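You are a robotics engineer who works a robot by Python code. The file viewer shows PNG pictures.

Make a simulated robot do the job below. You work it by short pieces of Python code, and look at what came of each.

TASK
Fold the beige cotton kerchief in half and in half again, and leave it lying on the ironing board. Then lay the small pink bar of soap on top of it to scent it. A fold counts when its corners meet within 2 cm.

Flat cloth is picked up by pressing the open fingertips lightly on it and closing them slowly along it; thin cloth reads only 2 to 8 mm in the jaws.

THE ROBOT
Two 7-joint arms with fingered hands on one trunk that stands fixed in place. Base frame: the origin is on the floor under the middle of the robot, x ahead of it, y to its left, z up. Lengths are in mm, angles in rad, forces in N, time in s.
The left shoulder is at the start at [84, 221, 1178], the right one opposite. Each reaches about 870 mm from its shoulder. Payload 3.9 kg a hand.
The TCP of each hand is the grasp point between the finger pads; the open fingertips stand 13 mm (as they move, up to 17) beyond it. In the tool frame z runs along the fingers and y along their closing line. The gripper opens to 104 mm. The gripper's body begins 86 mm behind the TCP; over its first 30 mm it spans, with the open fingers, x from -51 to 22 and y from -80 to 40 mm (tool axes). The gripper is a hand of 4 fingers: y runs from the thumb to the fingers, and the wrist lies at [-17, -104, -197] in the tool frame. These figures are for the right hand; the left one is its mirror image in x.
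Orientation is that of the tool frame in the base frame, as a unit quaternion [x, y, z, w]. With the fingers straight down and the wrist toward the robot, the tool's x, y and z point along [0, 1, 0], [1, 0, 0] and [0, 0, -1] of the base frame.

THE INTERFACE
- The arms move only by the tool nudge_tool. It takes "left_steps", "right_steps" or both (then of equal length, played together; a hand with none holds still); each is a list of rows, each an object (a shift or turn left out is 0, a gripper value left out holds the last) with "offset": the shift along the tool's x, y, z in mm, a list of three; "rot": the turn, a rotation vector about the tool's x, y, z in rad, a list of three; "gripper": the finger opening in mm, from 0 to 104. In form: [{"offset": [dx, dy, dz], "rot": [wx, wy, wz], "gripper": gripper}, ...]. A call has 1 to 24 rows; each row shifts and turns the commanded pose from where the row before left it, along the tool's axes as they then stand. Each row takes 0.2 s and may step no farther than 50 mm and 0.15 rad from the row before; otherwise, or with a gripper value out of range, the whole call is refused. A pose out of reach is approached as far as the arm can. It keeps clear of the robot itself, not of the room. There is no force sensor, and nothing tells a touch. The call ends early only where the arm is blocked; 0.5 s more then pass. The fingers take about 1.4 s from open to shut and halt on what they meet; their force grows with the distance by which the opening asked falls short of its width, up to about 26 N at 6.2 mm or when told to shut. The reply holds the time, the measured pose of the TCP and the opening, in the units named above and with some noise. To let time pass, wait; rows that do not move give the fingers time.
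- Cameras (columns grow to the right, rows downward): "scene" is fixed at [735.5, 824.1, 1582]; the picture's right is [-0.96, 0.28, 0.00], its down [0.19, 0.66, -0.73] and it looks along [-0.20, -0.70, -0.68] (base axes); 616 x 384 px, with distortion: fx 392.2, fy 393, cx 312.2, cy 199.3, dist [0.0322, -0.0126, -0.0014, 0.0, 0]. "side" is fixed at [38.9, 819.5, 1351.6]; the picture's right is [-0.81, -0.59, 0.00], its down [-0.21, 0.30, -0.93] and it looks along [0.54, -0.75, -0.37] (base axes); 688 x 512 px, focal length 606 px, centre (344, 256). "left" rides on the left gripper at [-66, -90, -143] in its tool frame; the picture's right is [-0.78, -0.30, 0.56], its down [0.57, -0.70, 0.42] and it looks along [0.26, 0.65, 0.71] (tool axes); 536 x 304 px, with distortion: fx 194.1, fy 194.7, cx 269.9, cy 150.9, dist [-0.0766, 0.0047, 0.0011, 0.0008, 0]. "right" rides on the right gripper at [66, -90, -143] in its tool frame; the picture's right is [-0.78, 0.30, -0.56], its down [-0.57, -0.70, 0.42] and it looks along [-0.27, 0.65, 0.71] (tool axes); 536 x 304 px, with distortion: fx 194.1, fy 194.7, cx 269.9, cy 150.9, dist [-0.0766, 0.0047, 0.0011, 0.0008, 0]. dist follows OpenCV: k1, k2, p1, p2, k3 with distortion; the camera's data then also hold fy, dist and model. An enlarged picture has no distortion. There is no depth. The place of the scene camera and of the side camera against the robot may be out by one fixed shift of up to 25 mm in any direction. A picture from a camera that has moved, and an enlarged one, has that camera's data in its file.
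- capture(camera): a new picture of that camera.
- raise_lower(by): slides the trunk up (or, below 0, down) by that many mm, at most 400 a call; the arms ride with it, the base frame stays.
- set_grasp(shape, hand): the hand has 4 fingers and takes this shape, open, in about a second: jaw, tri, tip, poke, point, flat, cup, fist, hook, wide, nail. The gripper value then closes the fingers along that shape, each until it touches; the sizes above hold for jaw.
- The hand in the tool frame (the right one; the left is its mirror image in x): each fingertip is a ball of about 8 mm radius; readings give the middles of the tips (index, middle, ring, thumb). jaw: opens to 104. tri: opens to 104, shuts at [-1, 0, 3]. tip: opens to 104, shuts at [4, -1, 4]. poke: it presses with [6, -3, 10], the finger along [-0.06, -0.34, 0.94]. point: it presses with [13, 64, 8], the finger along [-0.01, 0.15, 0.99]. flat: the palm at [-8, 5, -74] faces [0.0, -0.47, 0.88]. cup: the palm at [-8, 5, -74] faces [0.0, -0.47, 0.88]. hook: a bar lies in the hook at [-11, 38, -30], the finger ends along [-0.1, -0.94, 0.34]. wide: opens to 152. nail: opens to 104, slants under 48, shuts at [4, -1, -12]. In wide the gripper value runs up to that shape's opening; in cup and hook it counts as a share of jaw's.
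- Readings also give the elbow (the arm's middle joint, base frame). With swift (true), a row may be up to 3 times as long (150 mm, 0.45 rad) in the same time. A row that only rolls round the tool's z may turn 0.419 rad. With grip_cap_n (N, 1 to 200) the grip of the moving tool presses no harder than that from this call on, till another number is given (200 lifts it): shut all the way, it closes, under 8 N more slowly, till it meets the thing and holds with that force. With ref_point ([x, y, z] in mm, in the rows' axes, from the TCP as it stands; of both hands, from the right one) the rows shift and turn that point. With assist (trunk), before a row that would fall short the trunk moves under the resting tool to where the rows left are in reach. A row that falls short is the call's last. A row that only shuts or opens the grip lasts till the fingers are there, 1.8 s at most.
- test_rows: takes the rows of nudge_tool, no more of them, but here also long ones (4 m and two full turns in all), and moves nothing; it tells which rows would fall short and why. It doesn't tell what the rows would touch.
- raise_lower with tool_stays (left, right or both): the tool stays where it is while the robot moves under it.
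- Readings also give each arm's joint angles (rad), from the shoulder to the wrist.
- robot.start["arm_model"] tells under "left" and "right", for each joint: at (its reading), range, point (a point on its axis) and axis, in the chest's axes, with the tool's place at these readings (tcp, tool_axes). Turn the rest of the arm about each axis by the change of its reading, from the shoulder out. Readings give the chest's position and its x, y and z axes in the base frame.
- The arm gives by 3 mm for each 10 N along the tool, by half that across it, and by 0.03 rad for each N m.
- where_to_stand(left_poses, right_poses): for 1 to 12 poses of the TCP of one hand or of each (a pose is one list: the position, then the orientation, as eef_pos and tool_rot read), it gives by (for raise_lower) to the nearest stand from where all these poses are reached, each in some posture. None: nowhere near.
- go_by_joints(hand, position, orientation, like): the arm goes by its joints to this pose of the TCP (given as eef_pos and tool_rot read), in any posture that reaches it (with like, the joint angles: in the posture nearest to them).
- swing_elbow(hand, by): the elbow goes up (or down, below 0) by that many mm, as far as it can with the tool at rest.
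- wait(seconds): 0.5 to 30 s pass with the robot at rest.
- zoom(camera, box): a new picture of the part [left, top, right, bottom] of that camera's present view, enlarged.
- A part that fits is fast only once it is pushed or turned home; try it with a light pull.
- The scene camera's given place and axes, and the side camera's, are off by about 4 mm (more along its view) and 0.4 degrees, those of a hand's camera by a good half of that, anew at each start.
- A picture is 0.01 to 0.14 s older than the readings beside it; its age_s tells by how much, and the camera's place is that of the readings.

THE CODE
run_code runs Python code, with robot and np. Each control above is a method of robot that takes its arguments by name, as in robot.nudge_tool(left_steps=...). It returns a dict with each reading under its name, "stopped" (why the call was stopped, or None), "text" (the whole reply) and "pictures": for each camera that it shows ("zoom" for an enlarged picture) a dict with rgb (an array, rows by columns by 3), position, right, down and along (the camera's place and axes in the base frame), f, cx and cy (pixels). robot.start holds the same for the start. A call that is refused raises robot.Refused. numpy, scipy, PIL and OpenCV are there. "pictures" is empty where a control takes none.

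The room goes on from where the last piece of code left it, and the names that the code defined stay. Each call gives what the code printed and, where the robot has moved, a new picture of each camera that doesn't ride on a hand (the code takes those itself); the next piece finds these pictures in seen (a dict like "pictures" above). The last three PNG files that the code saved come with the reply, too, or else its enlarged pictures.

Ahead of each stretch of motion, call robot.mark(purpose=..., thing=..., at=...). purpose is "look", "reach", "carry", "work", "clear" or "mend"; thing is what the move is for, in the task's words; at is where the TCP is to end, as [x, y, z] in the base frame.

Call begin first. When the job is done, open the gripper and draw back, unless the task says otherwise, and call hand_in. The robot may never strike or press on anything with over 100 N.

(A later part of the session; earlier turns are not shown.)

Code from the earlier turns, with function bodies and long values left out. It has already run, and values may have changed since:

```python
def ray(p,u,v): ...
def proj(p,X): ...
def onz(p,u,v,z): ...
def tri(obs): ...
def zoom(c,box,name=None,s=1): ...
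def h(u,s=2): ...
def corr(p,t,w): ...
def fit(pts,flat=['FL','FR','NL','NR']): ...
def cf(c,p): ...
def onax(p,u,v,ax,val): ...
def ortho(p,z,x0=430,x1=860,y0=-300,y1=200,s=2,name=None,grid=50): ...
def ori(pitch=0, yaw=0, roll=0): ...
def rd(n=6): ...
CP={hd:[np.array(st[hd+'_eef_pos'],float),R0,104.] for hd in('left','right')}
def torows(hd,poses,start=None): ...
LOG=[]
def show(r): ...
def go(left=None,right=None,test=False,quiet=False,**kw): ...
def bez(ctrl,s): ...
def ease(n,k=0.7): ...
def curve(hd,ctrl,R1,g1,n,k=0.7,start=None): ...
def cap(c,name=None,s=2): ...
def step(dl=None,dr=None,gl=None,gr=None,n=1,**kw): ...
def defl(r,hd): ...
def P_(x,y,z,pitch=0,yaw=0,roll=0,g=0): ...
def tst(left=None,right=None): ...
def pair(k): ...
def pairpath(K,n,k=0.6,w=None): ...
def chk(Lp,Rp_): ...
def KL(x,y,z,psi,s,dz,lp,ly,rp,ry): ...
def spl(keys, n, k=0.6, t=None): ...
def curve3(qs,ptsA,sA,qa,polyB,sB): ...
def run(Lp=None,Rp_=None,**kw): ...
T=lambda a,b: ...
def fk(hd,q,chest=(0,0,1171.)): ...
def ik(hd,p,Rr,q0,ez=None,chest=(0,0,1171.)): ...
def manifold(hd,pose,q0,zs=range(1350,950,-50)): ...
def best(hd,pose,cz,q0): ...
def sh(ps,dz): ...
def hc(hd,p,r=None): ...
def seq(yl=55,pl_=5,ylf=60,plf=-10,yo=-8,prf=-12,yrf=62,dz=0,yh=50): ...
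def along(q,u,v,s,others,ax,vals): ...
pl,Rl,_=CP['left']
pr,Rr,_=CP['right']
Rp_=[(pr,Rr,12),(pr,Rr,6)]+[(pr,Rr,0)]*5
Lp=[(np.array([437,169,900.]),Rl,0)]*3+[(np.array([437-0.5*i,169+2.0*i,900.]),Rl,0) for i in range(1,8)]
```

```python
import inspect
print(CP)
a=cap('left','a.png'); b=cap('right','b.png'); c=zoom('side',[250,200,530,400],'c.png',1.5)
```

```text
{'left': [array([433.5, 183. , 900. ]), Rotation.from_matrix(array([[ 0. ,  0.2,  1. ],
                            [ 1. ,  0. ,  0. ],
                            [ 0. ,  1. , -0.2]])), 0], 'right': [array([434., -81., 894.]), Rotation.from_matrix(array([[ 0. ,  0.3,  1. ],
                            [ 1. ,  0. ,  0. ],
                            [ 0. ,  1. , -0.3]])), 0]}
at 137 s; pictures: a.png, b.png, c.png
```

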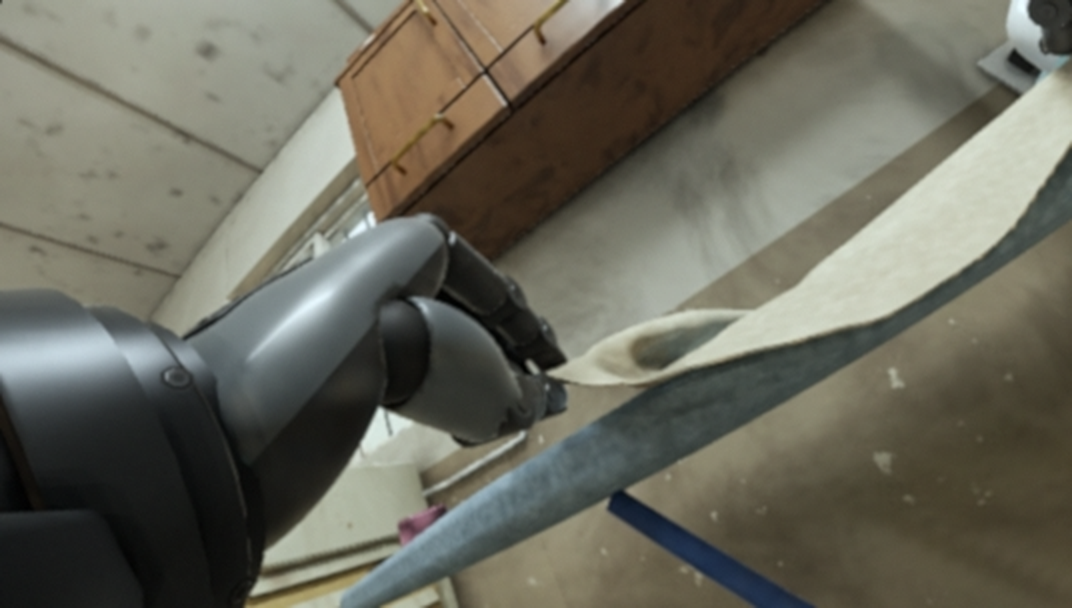

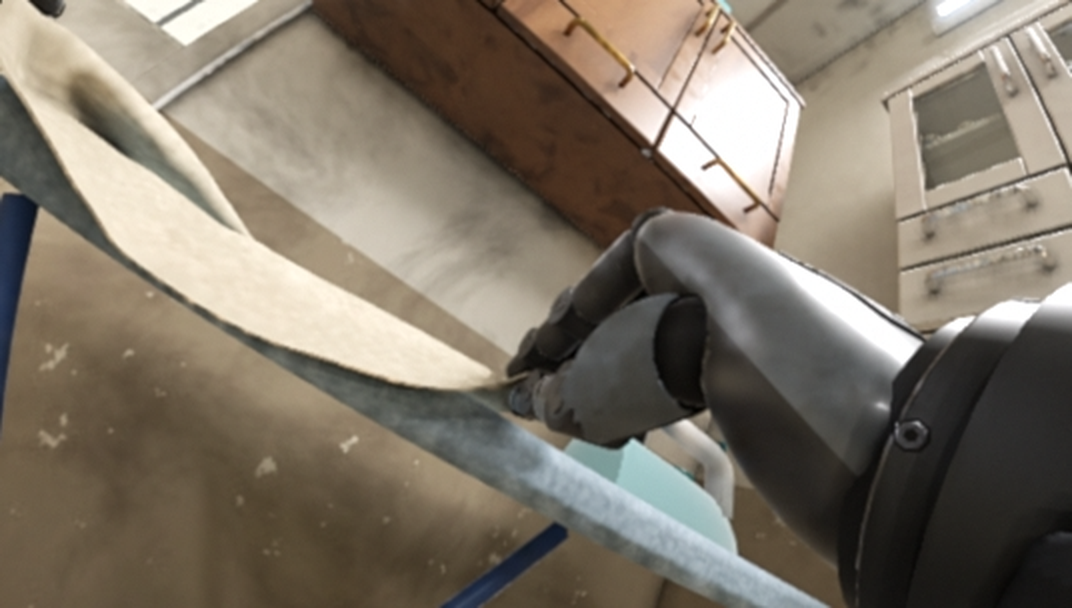

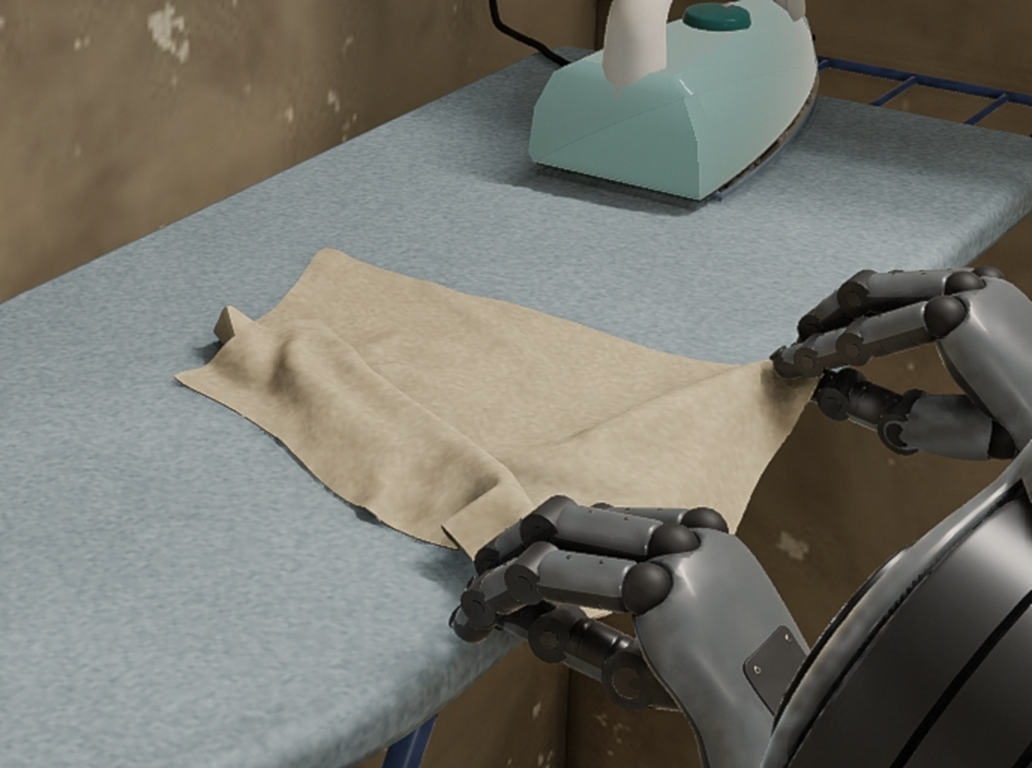

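```python
a=zoom('left',[240,155,340,215],'a.png',1); b=zoom('scene',[290,170,380,240],'b.png',1); c=zoom('right',[60,0,160,60],'c.png',1)
print(LOG[-1]['text'] if isinstance(LOG[-1],dict) and 'text' in LOG[-1] else LOG[-1])
```

```text
time_s: 131.6
left_eef_pos: [433.2, 182.0, 901.7]
left_tool_rot: [0.549, 0.55, 0.444, 0.446]
left_finger_gap: 0.3
left_shape: jaw
left_fingertips: [[-6.8, 8.4, 3.8], [11.3, 6.0, 3.3], [30.1, 1.8, -0.5], [-0.3, -5.7, 3.0]]
left_joint angles: [0.337, 0.948, -1.559, 1.611, -1.566, -1.709, 2.461]
left_elbow: [156.7, 435.4, 1078.7]
right_eef_pos: [435.1, -80.8, 894.8]
right_tool_rot: [0.563, 0.56, 0.43, 0.431]
right_finger_gap: 0.0
right_shape: jaw
right_fingertips: [[6.9, 4.0, 5.1], [-12.1, 3.3, 4.1], [-29.0, 1.2, 0.6], [-1.0, -5.8, 2.7]]
right_joint angles: [-0.209, 0.492, -0.836, 1.58, -2.155, -1.155, 2.398]
right_elbow: [24.9, -340.7, 997.0]
left joints allow a turn about the tool's z of: [4.538, -0.873]
trunk travel left (down, up): [-710.0, 230.0]
chest position: [-0.9, 0.8, 1256.2]
chest axes: [[1.0, 0.0, -0.0001], [0.0, 1.0, -0.0001], [0.0001, 0.0001, 1.0]]
at 142 s; pictures: a.png, b.png, c.png
```

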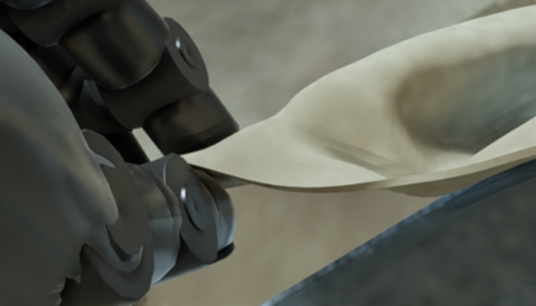

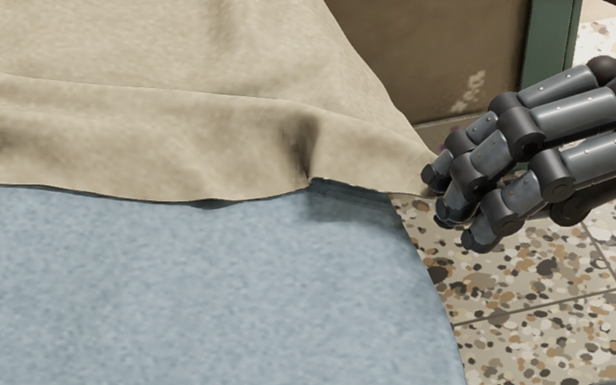

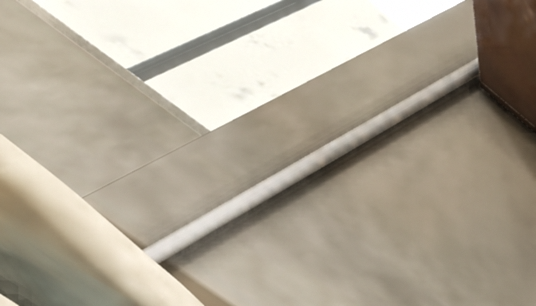

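```python
robot.mark(purpose='work',thing='beige cotton kerchief',at=[452,176,945])
r=run([P_(433.5,183,900,78,0,0,0)],None,grip_cap_n=14)
a=zoom('left',[240,155,340,215],'a.png',1); b=zoom('scene',[290,170,380,240],'b.png',1)
print(LOG[-1]['text'][:400])
```

```text
left p [433.3 181.9 901.7] err [-0.2 -1.1  1.7] rot err mrad [-2.9  1.9  1.3] gap 0.3 elbow [160.2, 438.5, 1076.6]
   tips [[-7.2, 6.5, 3.9], [11.1, 4.4, 2.7], [30.1, 1.8, -0.5], [1.5, -4.0, 2.9]] tipz [907.3 905.4 903.5 897.2] j [0.34, 0.95, -1.56, 1.61, -1.57, -1.71, 2.46]
right p [435.1 -80.9 894.8] err [1.1 0.1 0.8] rot err mrad [ 0.6 -0.1 -3.1] gap 0.0 elbow [24.9, -340.7, 997.0]
   tips [[6.9, 4.0, 5.1], [-12.1, 3.3, 4.1], [-29.0, 1.2, 0.6], [-1.0, -5.8, 2.7]] tipz [897.3 896.9 895.8 888.5] j [-0.21, 0.49, -0.84, 1.58, -2.15, -1.16, 2.4]
t 142.2 stopped None chest [-0.9, 0.8, 1256.2]
time_s: 142.2
left_eef_pos: [433.3, 181.9, 901.7]
left_tool_rot: [0.549, 0.551, 0.444, 0.445]
left_finger_gap: 0.3
left_shape: jaw
left_fingertips: [[-7.2, 6.5, 3.9], [11.1, 4.4, 2.7], [30.1, 1.8, -0.5], [1.5, -4.0, 2.9]]
left_joint angles: [0.337, 0.948, -1.559, 1.611, -1.566, -1.709, 2.459]
left_elbow: [160.2, 438.5, 1076.6]
right_eef_pos: [435.1, -80.9, 894.8]
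right_tool_rot: [0.562, 0.56, 0.43
at 142 s; pictures: scene, side, a.png, b.png
```

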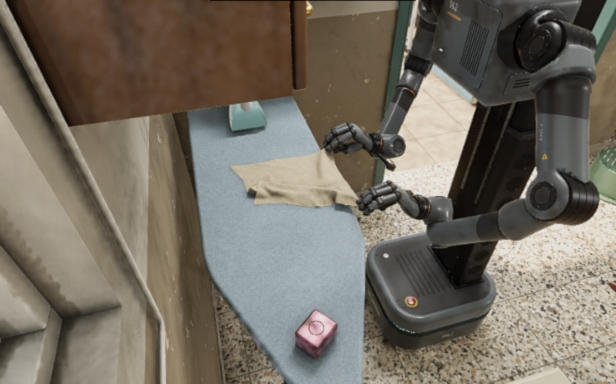

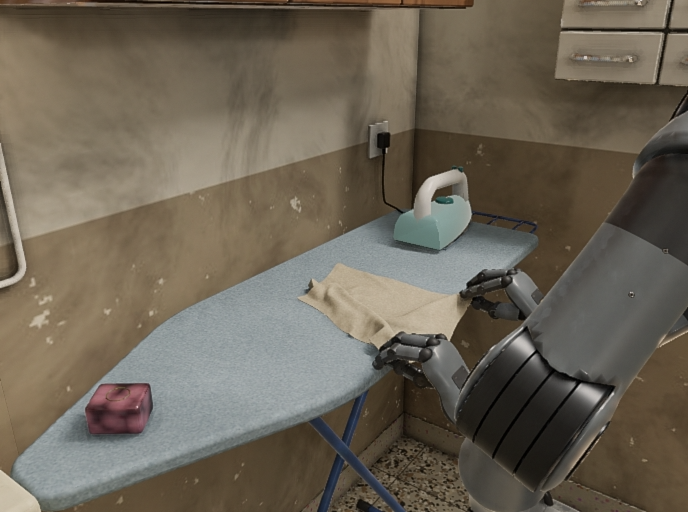

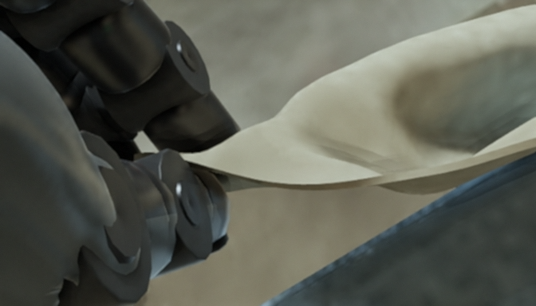

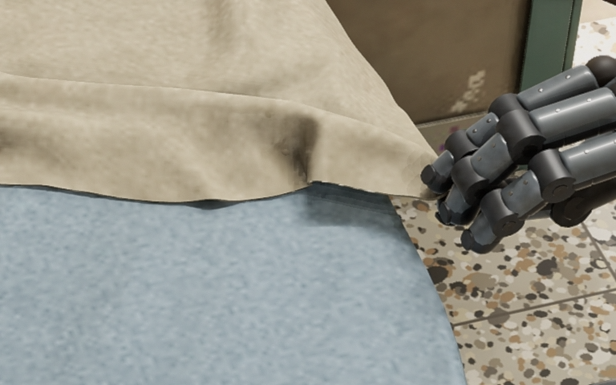

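```python
np.set_printoptions(precision=2,suppress=True)
for k in [(500,50,990,0,270,10,50,0,58,3),(560,50,1190,90,270,10,5,55,45,70),(560,50,1190,45,270,10,5,55,45,70)]:
    L,R=pair(k); print(L[0],R[0],L[2],R[2])
print(KL(427,50,1190,90,270,10,5,55,45,70))
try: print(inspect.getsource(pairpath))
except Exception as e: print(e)
import dis
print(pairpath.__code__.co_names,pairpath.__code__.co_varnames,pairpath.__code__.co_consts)
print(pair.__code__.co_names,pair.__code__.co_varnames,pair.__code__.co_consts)
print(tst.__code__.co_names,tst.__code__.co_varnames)
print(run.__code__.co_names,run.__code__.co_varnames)
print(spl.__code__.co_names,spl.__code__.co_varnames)
```

```text
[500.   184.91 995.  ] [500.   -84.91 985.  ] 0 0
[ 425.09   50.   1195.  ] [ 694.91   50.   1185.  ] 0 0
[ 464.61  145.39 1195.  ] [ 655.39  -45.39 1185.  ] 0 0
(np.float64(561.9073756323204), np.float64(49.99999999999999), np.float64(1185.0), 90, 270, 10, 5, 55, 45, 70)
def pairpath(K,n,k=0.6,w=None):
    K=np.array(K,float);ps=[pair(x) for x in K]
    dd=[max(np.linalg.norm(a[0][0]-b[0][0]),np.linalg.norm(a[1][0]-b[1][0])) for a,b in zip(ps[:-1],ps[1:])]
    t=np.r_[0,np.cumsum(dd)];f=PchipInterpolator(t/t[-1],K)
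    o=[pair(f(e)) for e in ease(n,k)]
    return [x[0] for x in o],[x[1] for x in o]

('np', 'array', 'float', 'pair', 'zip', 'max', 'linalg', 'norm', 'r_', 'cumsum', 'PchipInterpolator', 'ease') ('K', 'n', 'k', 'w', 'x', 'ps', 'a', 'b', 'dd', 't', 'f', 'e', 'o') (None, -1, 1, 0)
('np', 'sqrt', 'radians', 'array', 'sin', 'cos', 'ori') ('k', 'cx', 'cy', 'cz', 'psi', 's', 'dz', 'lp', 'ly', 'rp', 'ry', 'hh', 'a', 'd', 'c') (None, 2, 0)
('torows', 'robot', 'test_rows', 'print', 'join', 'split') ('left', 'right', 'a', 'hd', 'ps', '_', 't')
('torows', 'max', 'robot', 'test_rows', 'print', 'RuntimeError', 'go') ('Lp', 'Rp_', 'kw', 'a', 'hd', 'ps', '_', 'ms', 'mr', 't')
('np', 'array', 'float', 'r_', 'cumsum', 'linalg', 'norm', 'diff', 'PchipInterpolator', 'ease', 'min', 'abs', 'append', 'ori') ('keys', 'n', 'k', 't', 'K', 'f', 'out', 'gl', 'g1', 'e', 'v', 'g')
at 142 s; pictures: none, as the robot has not moved
```

```python
k0=(433.75,51,897,0.1,264,6,78,0,75,0)
K=[k0,(490,45,985,0,267,8,52,0,60,3),(580,10,1090,4,268,10,22,8,48,10),(615,0,1160,25,268,11,10,25,45,28),(600,27,1187,57,268,12,5,45,45,55),(561,50,1190,90,268,12,5,55,45,70)]
Lp,Rp_=pairpath(K,22,0.5)
for l,r_ in zip(Lp,Rp_): print(l[0].round(0),r_[0].round(0))
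print(tst(Lp,Rp_))
```

```text
[441. 183. 913.] [441. -81. 906.]
[450. 183. 928.] [450. -82. 921.]
[460. 182. 945.] [460. -84. 938.]
[472. 181. 964.] [472. -85. 956.]
[486. 179. 983.] [486. -88. 976.]
[ 501.  176. 1004.] [502. -91. 996.]
[ 519.  170. 1025.] [ 521.  -98. 1016.]
[ 537.  161. 1046.] [ 542. -106. 1036.]
[ 554.  152. 1067.] [ 564. -115. 1057.]
[ 567.  145. 1088.] [ 584. -122. 1078.]
[ 575.  140. 1110.] [ 603. -126. 1099.]
[ 576.  135. 1132.] [ 629. -128. 1122.]
[ 569.  128. 1153.] [ 655. -126. 1142.]
[ 555.  120. 1168.] [ 674. -120. 1157.]
[ 533.  115. 1179.] [ 691. -102. 1168.]
[ 509.  109. 1189.] [ 704.  -74. 1177.]
[ 488.  100. 1193.] [ 712.  -47. 1181.]
[ 472.   89. 1194.] [ 715.  -23. 1182.]
[ 457.   78. 1195.] [ 713.   -1. 1183.]
[ 445.   67. 1196.] [ 708.   19. 1184.]
[ 435.   58. 1196.] [ 702.   36. 1184.]
[ 427.   50. 1196.] [ 695.   50. 1184.]
every row is in reach
None
at 146 s; pictures: scene, side
```

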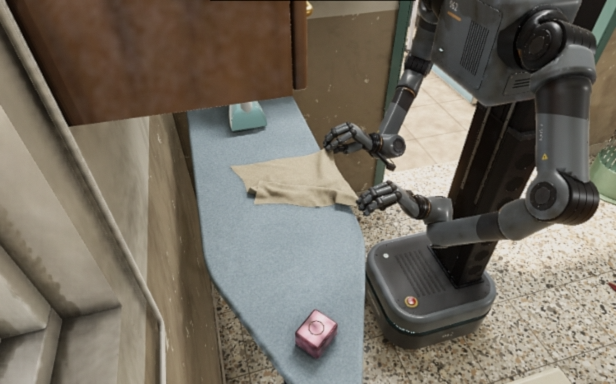

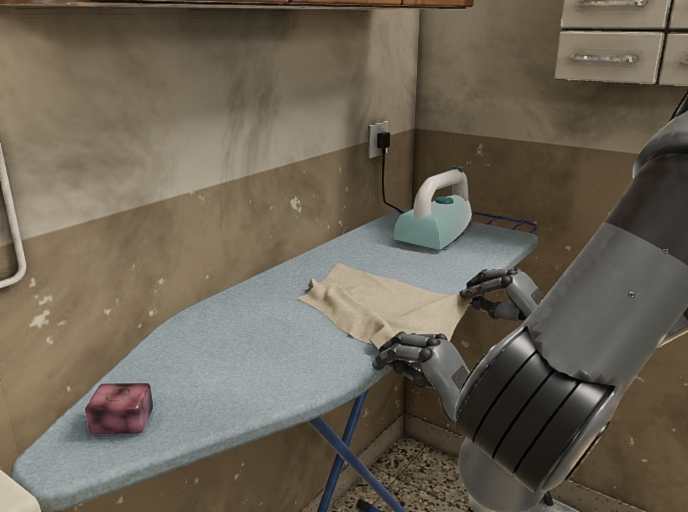

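```python
robot.mark(purpose='work',thing='beige cotton kerchief',at=[545,157,1056])
k1=(547,24,1051,1.6,267,10,33,3,52,6)
Lp,Rp_=pairpath([k0,(490,45,985,0,266,8,52,0,60,3),k1],10,0.5)
r=run(Lp,Rp_)
a=zoom('side',[230,120,530,360],'a.png',1.5); b=zoom('scene',[200,80,400,230],'b.png',1.5); c=cap('left','c.png')
```

```text
left p [ 543.   157.1 1056.5] err [-0.28 -0.25  0.5 ] rot err mrad [-0.96  2.23  0.48] gap 0.3 elbow [209.7, 477.5, 1215.7]
   tips [[-7.6, 8.8, 4.0], [11.1, 4.4, 2.7], [29.0, 1.8, -0.5], [1.1, -2.8, 1.8]] tipz [1057.92 1056.61 1057.87 1053.47] j [0.75, 1.32, -1.27, 2.39, -0.21, -1.26, 1.77]
right p [ 550.8 -108.3 1046.6] err [0.08 1.05 0.6 ] rot err mrad [ 3.74 -3.06  0.94] gap 0.0 elbow [58.8, -325.0, 987.0]
   tips [[6.9, 4.0, 5.1], [-12.1, 3.3, 4.1], [-29.0, 1.2, 0.6], [-1.0, -5.8, 2.7]] tipz [1046.66 1046.65 1047.08 1040.36] j [-0.12, 0.41, -0.56, 2.12, -0.94, -0.59, 1.17]
t 148.8 stopped None chest [1.0, -0.1, 1259.1]
at 150 s; pictures: scene, side, a.png, b.png, c.png
```

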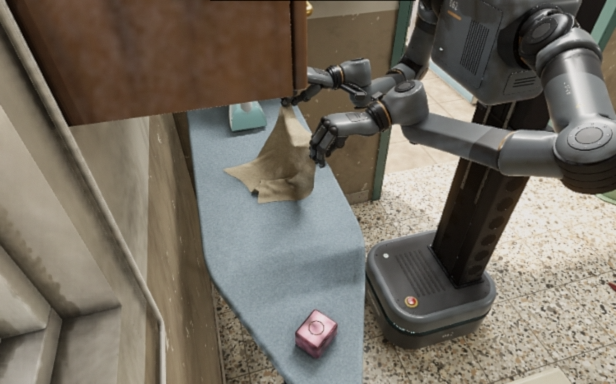

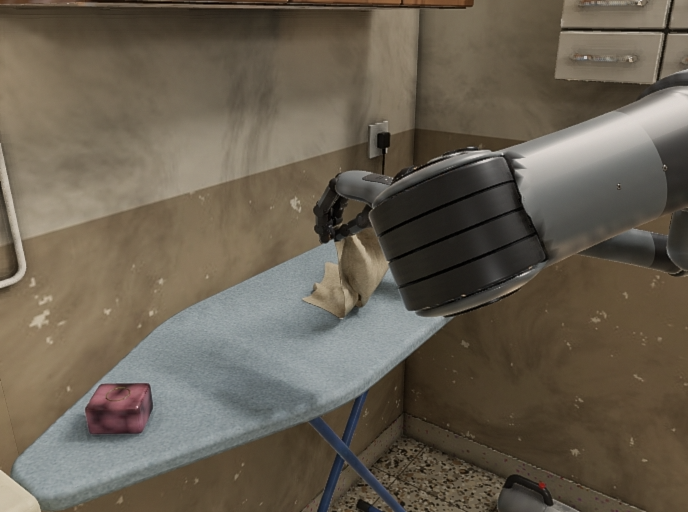

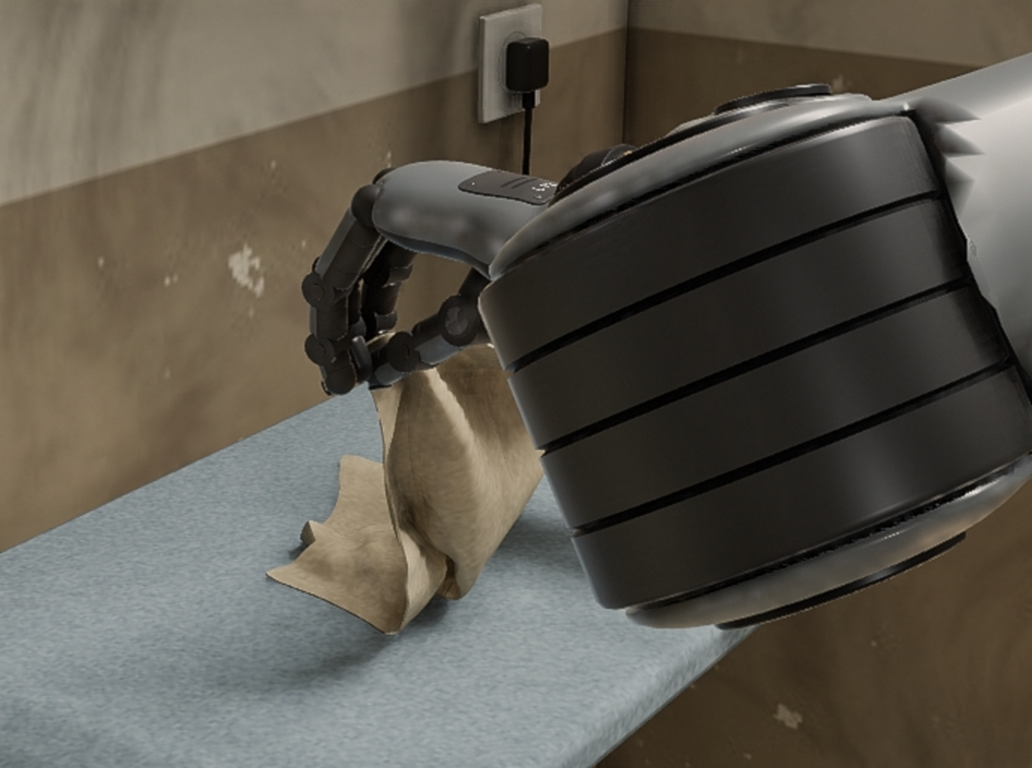

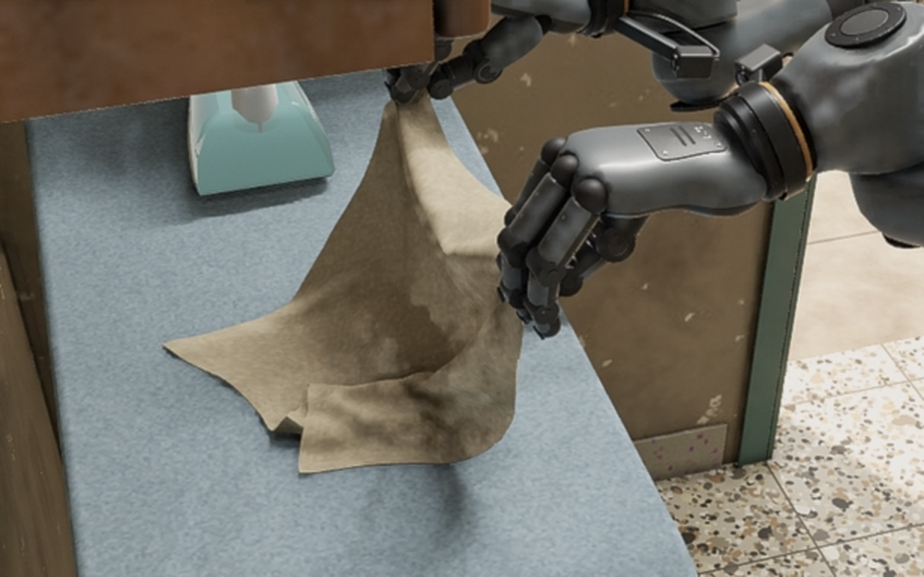

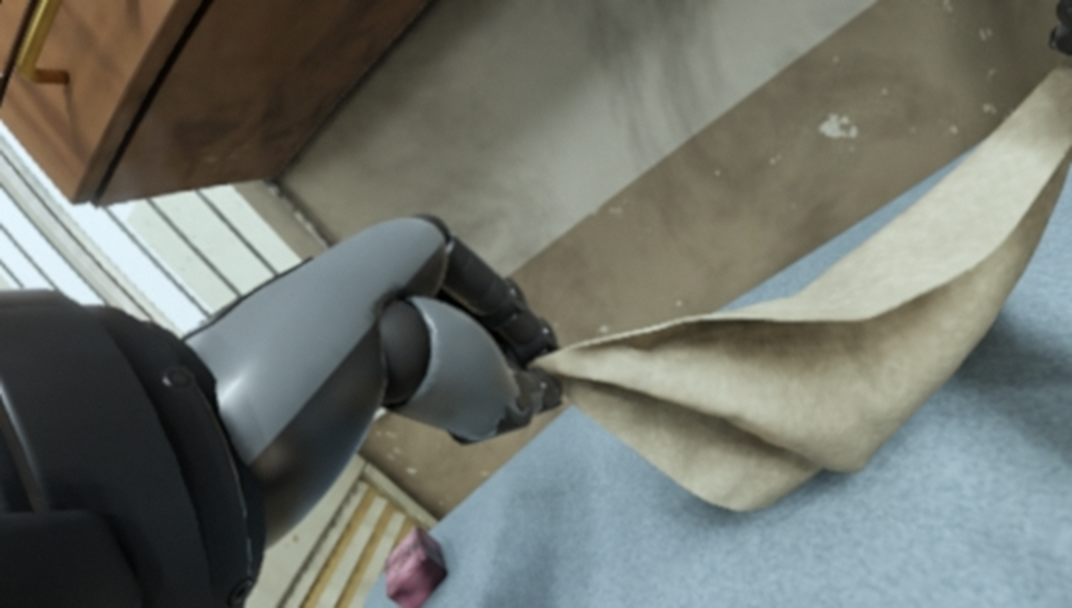

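```python
pl=hc('left',c); ps=cf('sc',b)
print(tri([(pl,h(795),h(296)),(ps,h(443,1.5),h(254,1.5))]))
d=cap('right','d.png')
e=zoom('left',[240,155,340,215],'e.png',1)
```

```text
(array([ 564.21,   41.1 , 1011.84]), [1.1, 1.1])
at 154 s; pictures: d.png, e.png
```

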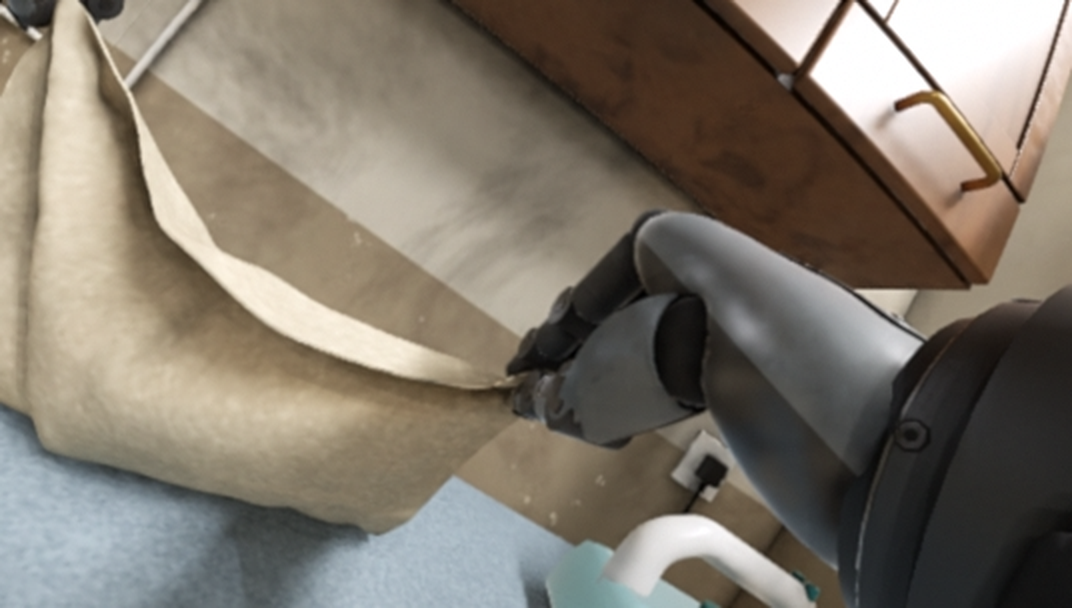

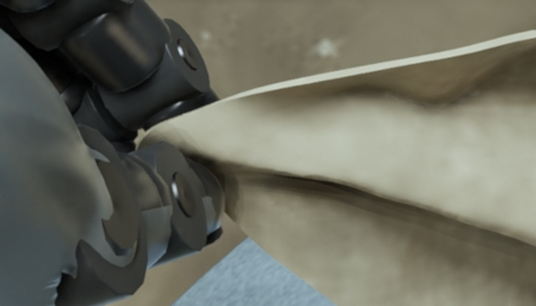

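```python
robot.mark(purpose='work',thing='beige cotton kerchief',at=[424,50,1196])
kh=(561,50,1190,90,275,12,5,55,45,70)
Lp,Rp_=pairpath([k1,(585,9,1100,5,272,10,21,9,47,11),(615,0,1162,25,275,11,10,25,45,28),(598,27,1187,57,275,12,5,45,45,55),kh],18,0.5)
r=run(Lp,Rp_)
a=zoom('side',[230,60,560,360],'a.png',1.5); b=zoom('scene',[180,60,420,240],'b.png',1.5); c=cap('left','c.png')
```

```text
left p [ 423.1   50.1 1196.5] err [-0.53  0.1   0.5 ] rot err mrad [-4.34 -2.8   5.13] gap 0.3 elbow [314.2, 306.7, 1443.7]
   tips [[-7.6, 8.8, 4.0], [11.1, 4.4, 2.7], [29.0, 1.8, -0.5], [1.1, -2.8, 1.8]] tipz [1193.3  1194.13 1197.01 1194.46] j [2.06, 0.88, -1.45, 2.29, 1.77, -1.96, 2.69]
right p [ 699.2   49.2 1187.5] err [ 0.83 -0.8   3.5 ] rot err mrad [-3.03  3.38 -4.53] gap 0.0 elbow [349.3, -332.1, 1341.4]
   tips [[6.6, 3.7, 4.2], [-12.1, 3.3, 4.1], [-29.0, 1.2, 0.6], [-2.1, -5.6, 2.8]] tipz [1187.14 1186.89 1187.86 1181.56] j [1.7, 0.85, -1.92, 1.38, 0.87, 0.58, 0.95]
t 158.4 stopped None chest [0.1, -0.5, 1257.4]
at 160 s; pictures: scene, side, a.png, b.png, c.png
```

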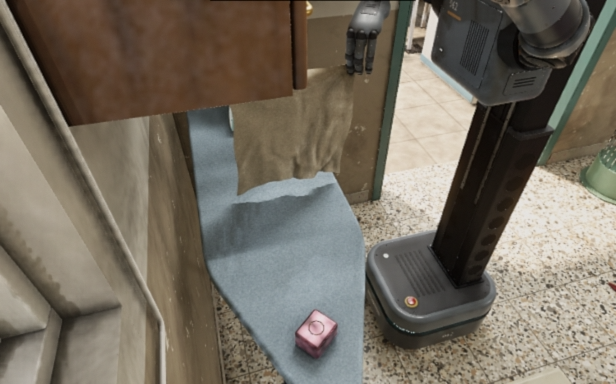

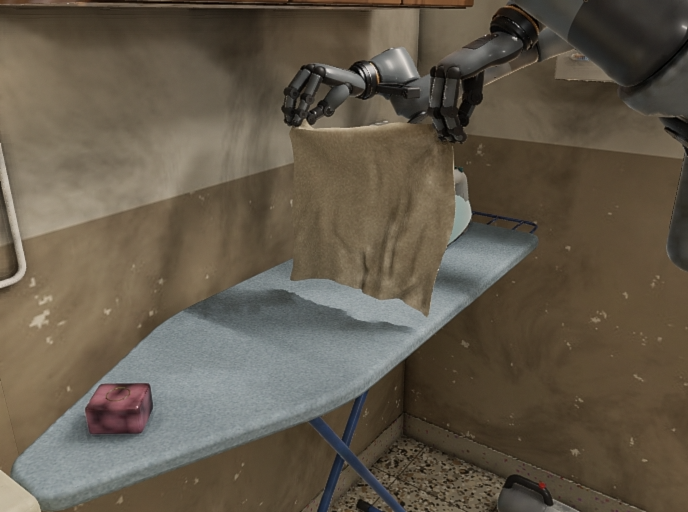

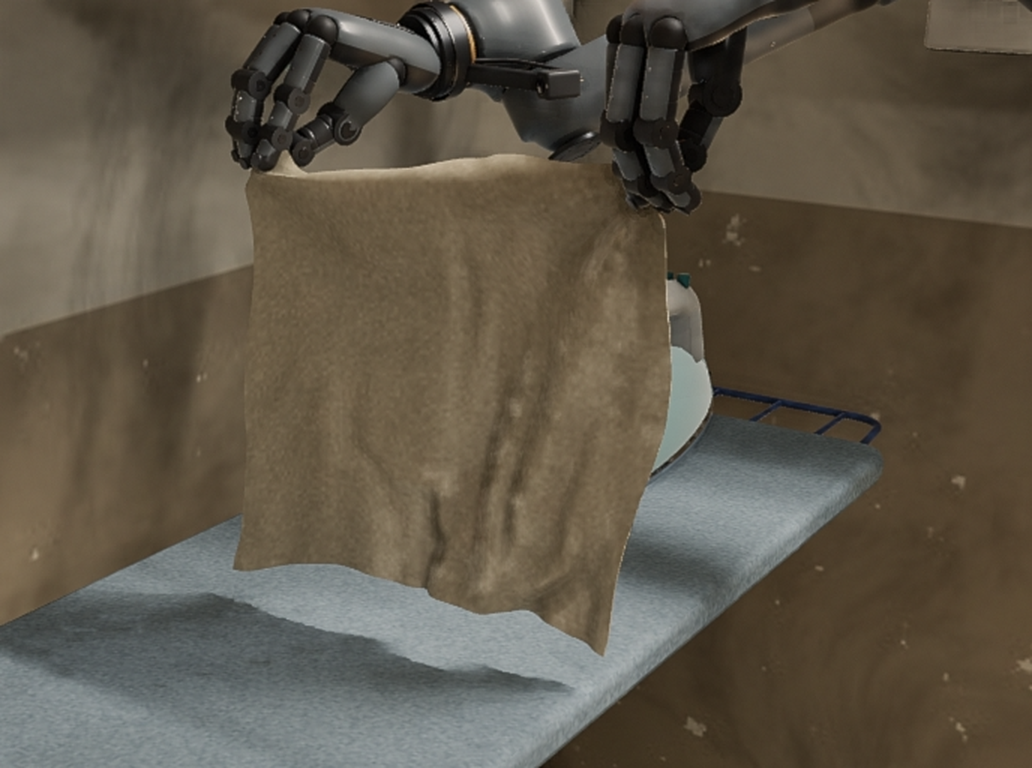

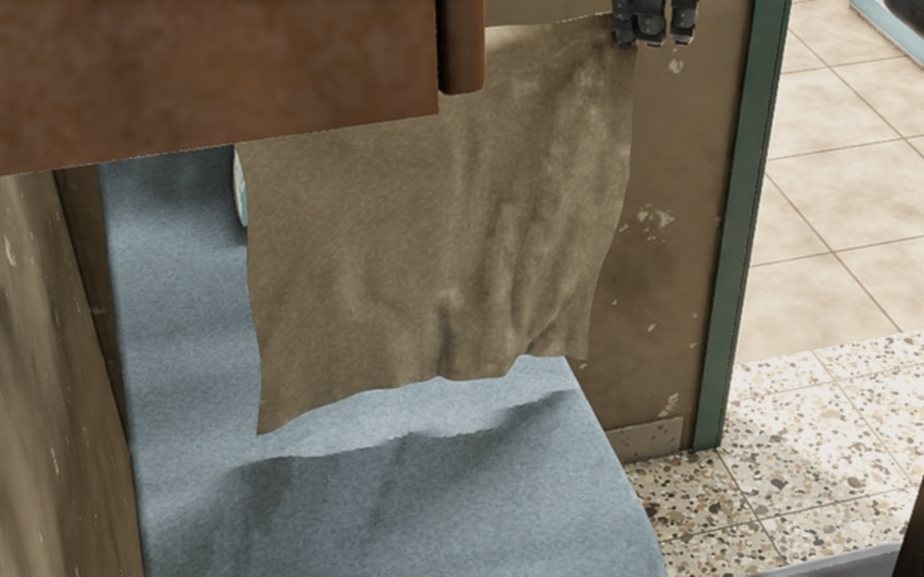

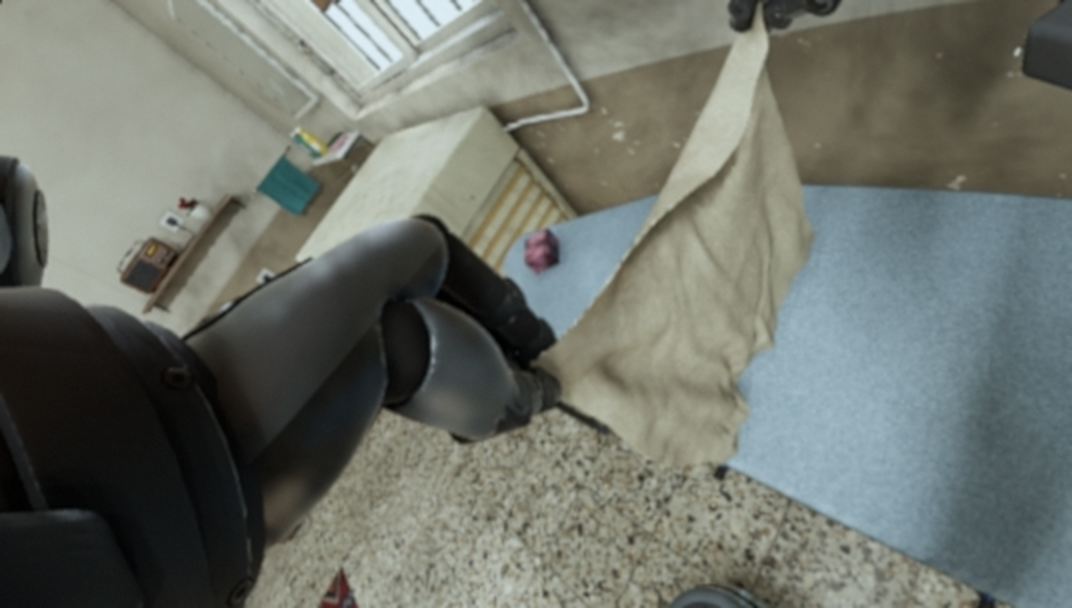

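```python
pa=cf('sd',a); ps=cf('sc',b); pl=hc('left',c)
def TT(u1,v1,u2,v2): return tri([(pa,h(u1,1.5),h(v1,1.5)),(ps,h(u2,1.5),h(v2,1.5))])
print('far bottom',TT(234,570,257,434))
print('near bottom',TT(604,656,587,360))
print('kink1',TT(426,588,438,376))
print('kink2',TT(524,610,521,355))
print('kink3',TT(480,613,503,377))
for (u,v) in [(247,180),(254,260),(245,400),(245,520),(665,220),(671,350),(660,450),(630,530)]:
    print((u,v),onax(pa,h(u,1.5),h(v,1.5),1,50))
d=cap('right','d.png')
```

```text
far bottom (array([726.92,  63.52, 900.97]), [4.5, 4.5])
near bottom (array([444.95,  43.95, 903.51]), [1.0, 1.0])
kink1 (array([575.18,  48.08, 917.92]), [0.4, 0.4])
kink2 (array([503.12,  42.9 , 919.67]), [0.2, 0.2])
kink3 (array([524.36,  62.76, 918.36]), [0.9, 0.9])
(247, 180) [ 717.39   50.   1171.65]
(254, 260) [ 713.7    50.   1119.49]
(245, 400) [ 726.1    50.   1020.25]
(245, 520) [730.27  50.   930.04]
(665, 220) [ 419.12   50.   1179.64]
(671, 350) [ 410.41   50.   1107.99]
(660, 450) [ 413.04   50.   1048.35]
(630, 530) [428.87  50.   994.99]
at 164 s; pictures: d.png
```

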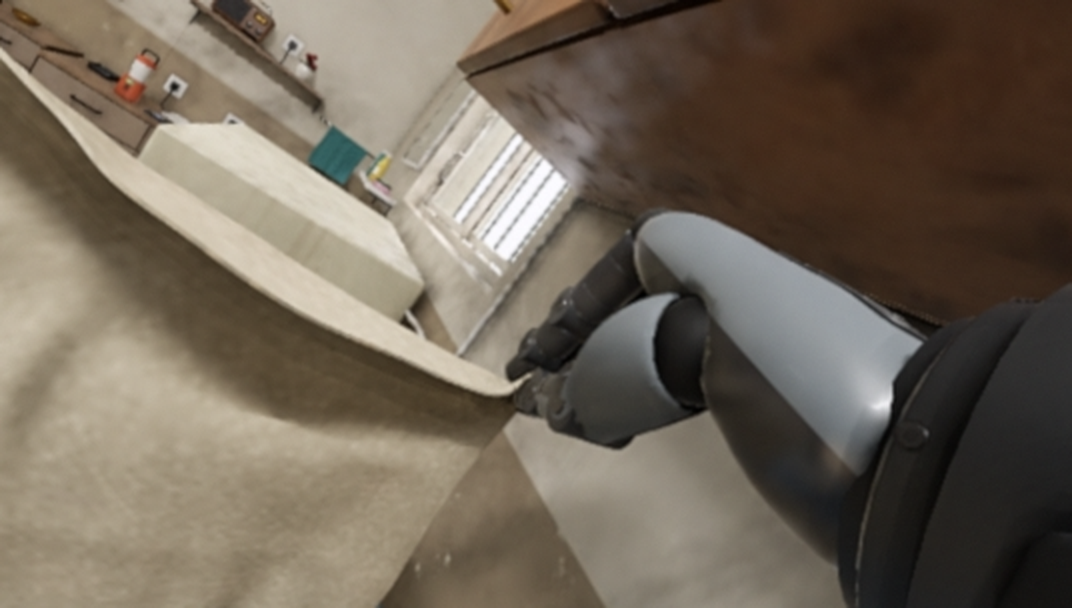

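```python
def lay(dx,dy,yl=55):
    cx=561+dx
    K=[kh,(cx,50+dy,1178,90,275,12,5,yl,45,70),(cx,-5+dy,1156,90,275,12,5,yl,40,71),(cx,-63+dy,1128,90,275,12,5,yl,30,72),(cx,-172+dy,1025,90,275,12,5,yl,15,72)]
    K2=[K[-1],(cx+5,-88+dy,1010,89,275,10,0,57,0,68),(cx+9,-20+dy,965,88,275,6,-5,58,-6,65),(cx+10,18+dy,899,86,275,2,-10,60,-12,62)]
    return K,K2
for dx,dy in [(-19,0),(-19,25),(-12,0)]:
    K,K2=lay(dx,dy)
    L1,R1=pairpath(K,13,0.5); L2,R2=pairpath(K2,11,0.5)
    print(dx,dy); tst(L1+L2,R1+R2)
```

```text
-19 0
every row is in reach
-19 25
every row is in reach
-12 0
every row is in reach
at 168 s; pictures: scene, side
```

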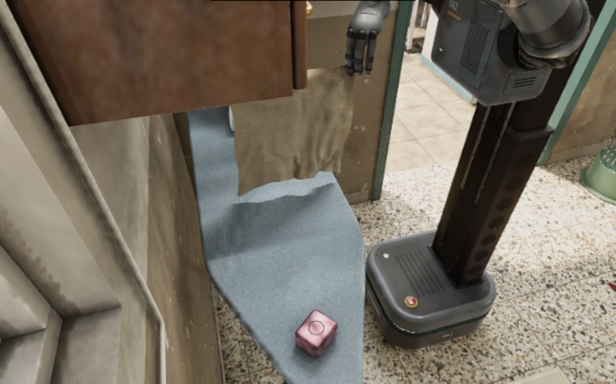

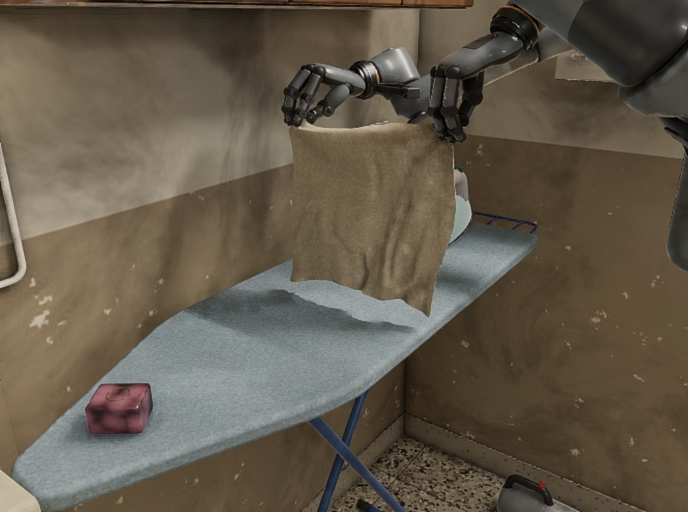

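```python
robot.mark(purpose='work',thing='beige cotton kerchief',at=[406,-172,1031])
cx=543
krev=(cx,-172,1025,90,275,10,5,55,15,72)
K=[kh,(cx+4,43,1176,90,275,11,5,55,44,70),(cx,-10,1154,90,275,10,5,55,39,71),(cx,-70,1126,90,275,10,5,55,30,72),krev]
L1,R1=pairpath(K,16,0.5)
r=run(L1,R1)
a=zoom('side',[250,150,560,400],'a.png',1.5); b=zoom('scene',[200,80,420,240],'b.png',1.5); c=cap('left','c.png')
```

```text
left p [ 406.  -172.4 1031.3] err [ 0.41 -0.4   1.3 ] rot err mrad [-4.34 -2.8   5.13] gap 0.3 elbow [327.7, 64.7, 1348.8]
   tips [[-7.6, 8.8, 4.0], [11.1, 4.4, 2.7], [29.0, 1.8, -0.5], [1.1, -2.8, 1.8]] tipz [1028.1  1028.93 1031.81 1029.26] j [1.98, -0.04, -1.62, 1.55, 1.67, -1.81, 2.86]
right p [ 678.8 -172.9 1022.5] err [-1.61 -0.9   2.5 ] rot err mrad [ 0.7   2.98 -1.48] gap 0.0 elbow [331.3, -375.0, 1323.1]
   tips [[6.6, 3.7, 4.2], [-10.9, 3.6, 5.5], [-29.0, 1.2, 0.6], [-2.5, -4.2, 2.1]] tipz [1019.42 1018.08 1022.14 1019.38] j [1.62, 0.98, -2.22, 1.14, 0.28, 0.86, 1.27]
t 172.2 stopped None chest [-0.1, 0.0, 1259.6]
at 173 s; pictures: scene, side, a.png, b.png, c.png
```

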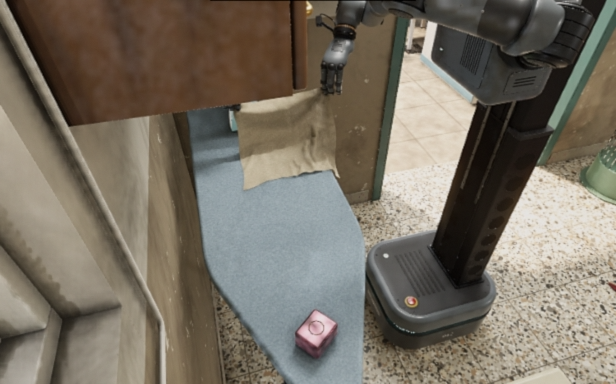

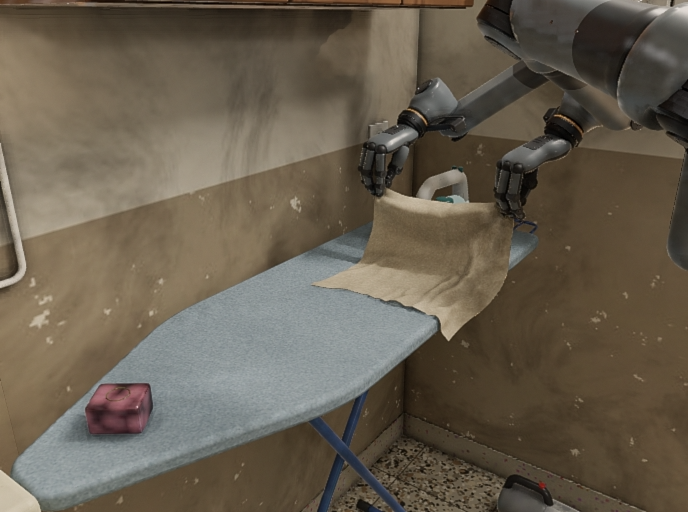

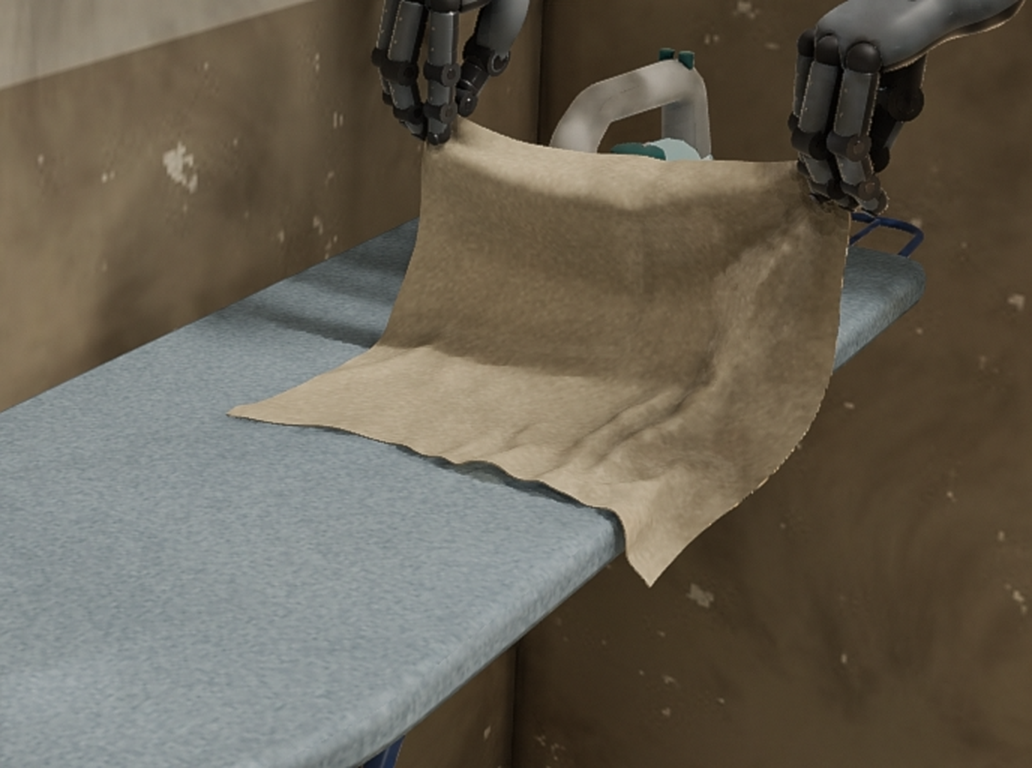

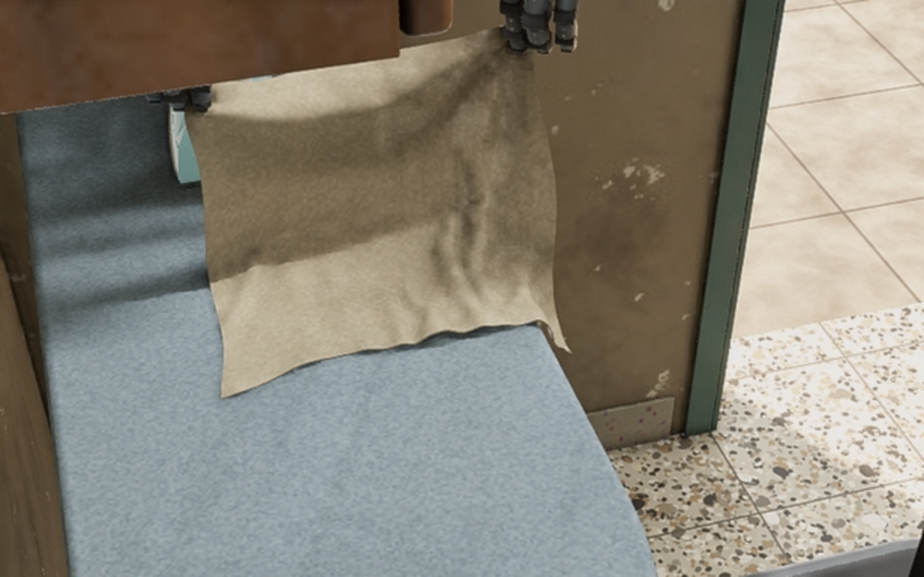

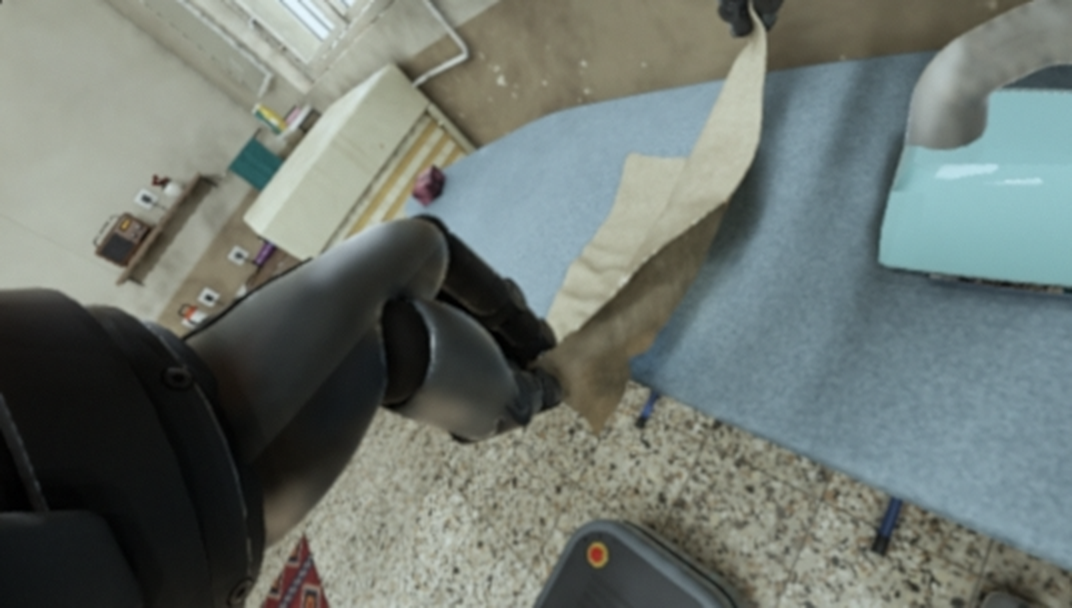

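```python
pa=cf('sd',a); ps=cf('sc',b); pl=hc('left',c)
print('far corner',TT(227,413,221,398), onz(ps,h(221,1.5),h(398,1.5),883), onz(pa,h(227,1.5),h(413,1.5),883))
print('near corner',TT(651,586,571,352))
print('edge at board edge',TT(616,515,542,321))
print('far liftoff',TT(380,345,209,282))
fe_s=[(227,413),(270,400),(320,377),(360,356),(380,345),(392,315),(410,270),(419,220),(422,170),(425,145)]
ne_s=[(651,586),(680,555),(720,520),(760,483),(795,448),(820,405),(833,365),(840,310),(845,260),(850,215)]
fe_c=[(221,398),(224,365),(219,325),(209,282),(206,240),(203,190),(198,150),(188,115)]
ne_c=[(571,352),(560,325),(553,290),(553,255),(556,215),(553,165),(543,125),(536,85),(533,55)]
```

```text
far corner (array([704.36,  21.15, 883.15]), [0.7, 0.7]) [704.54  21.93 883.  ] [705.09  19.64 883.  ]
near corner (array([425.42,   5.97, 849.01]), [0.2, 0.2])
edge at board edge (array([450.02,   2.78, 883.28]), [0.1, 0.1])
far liftoff (array([ 691.22, -123.47,  882.46]), [1.2, 1.2])
at 173 s; pictures: none, as the robot has not moved
```

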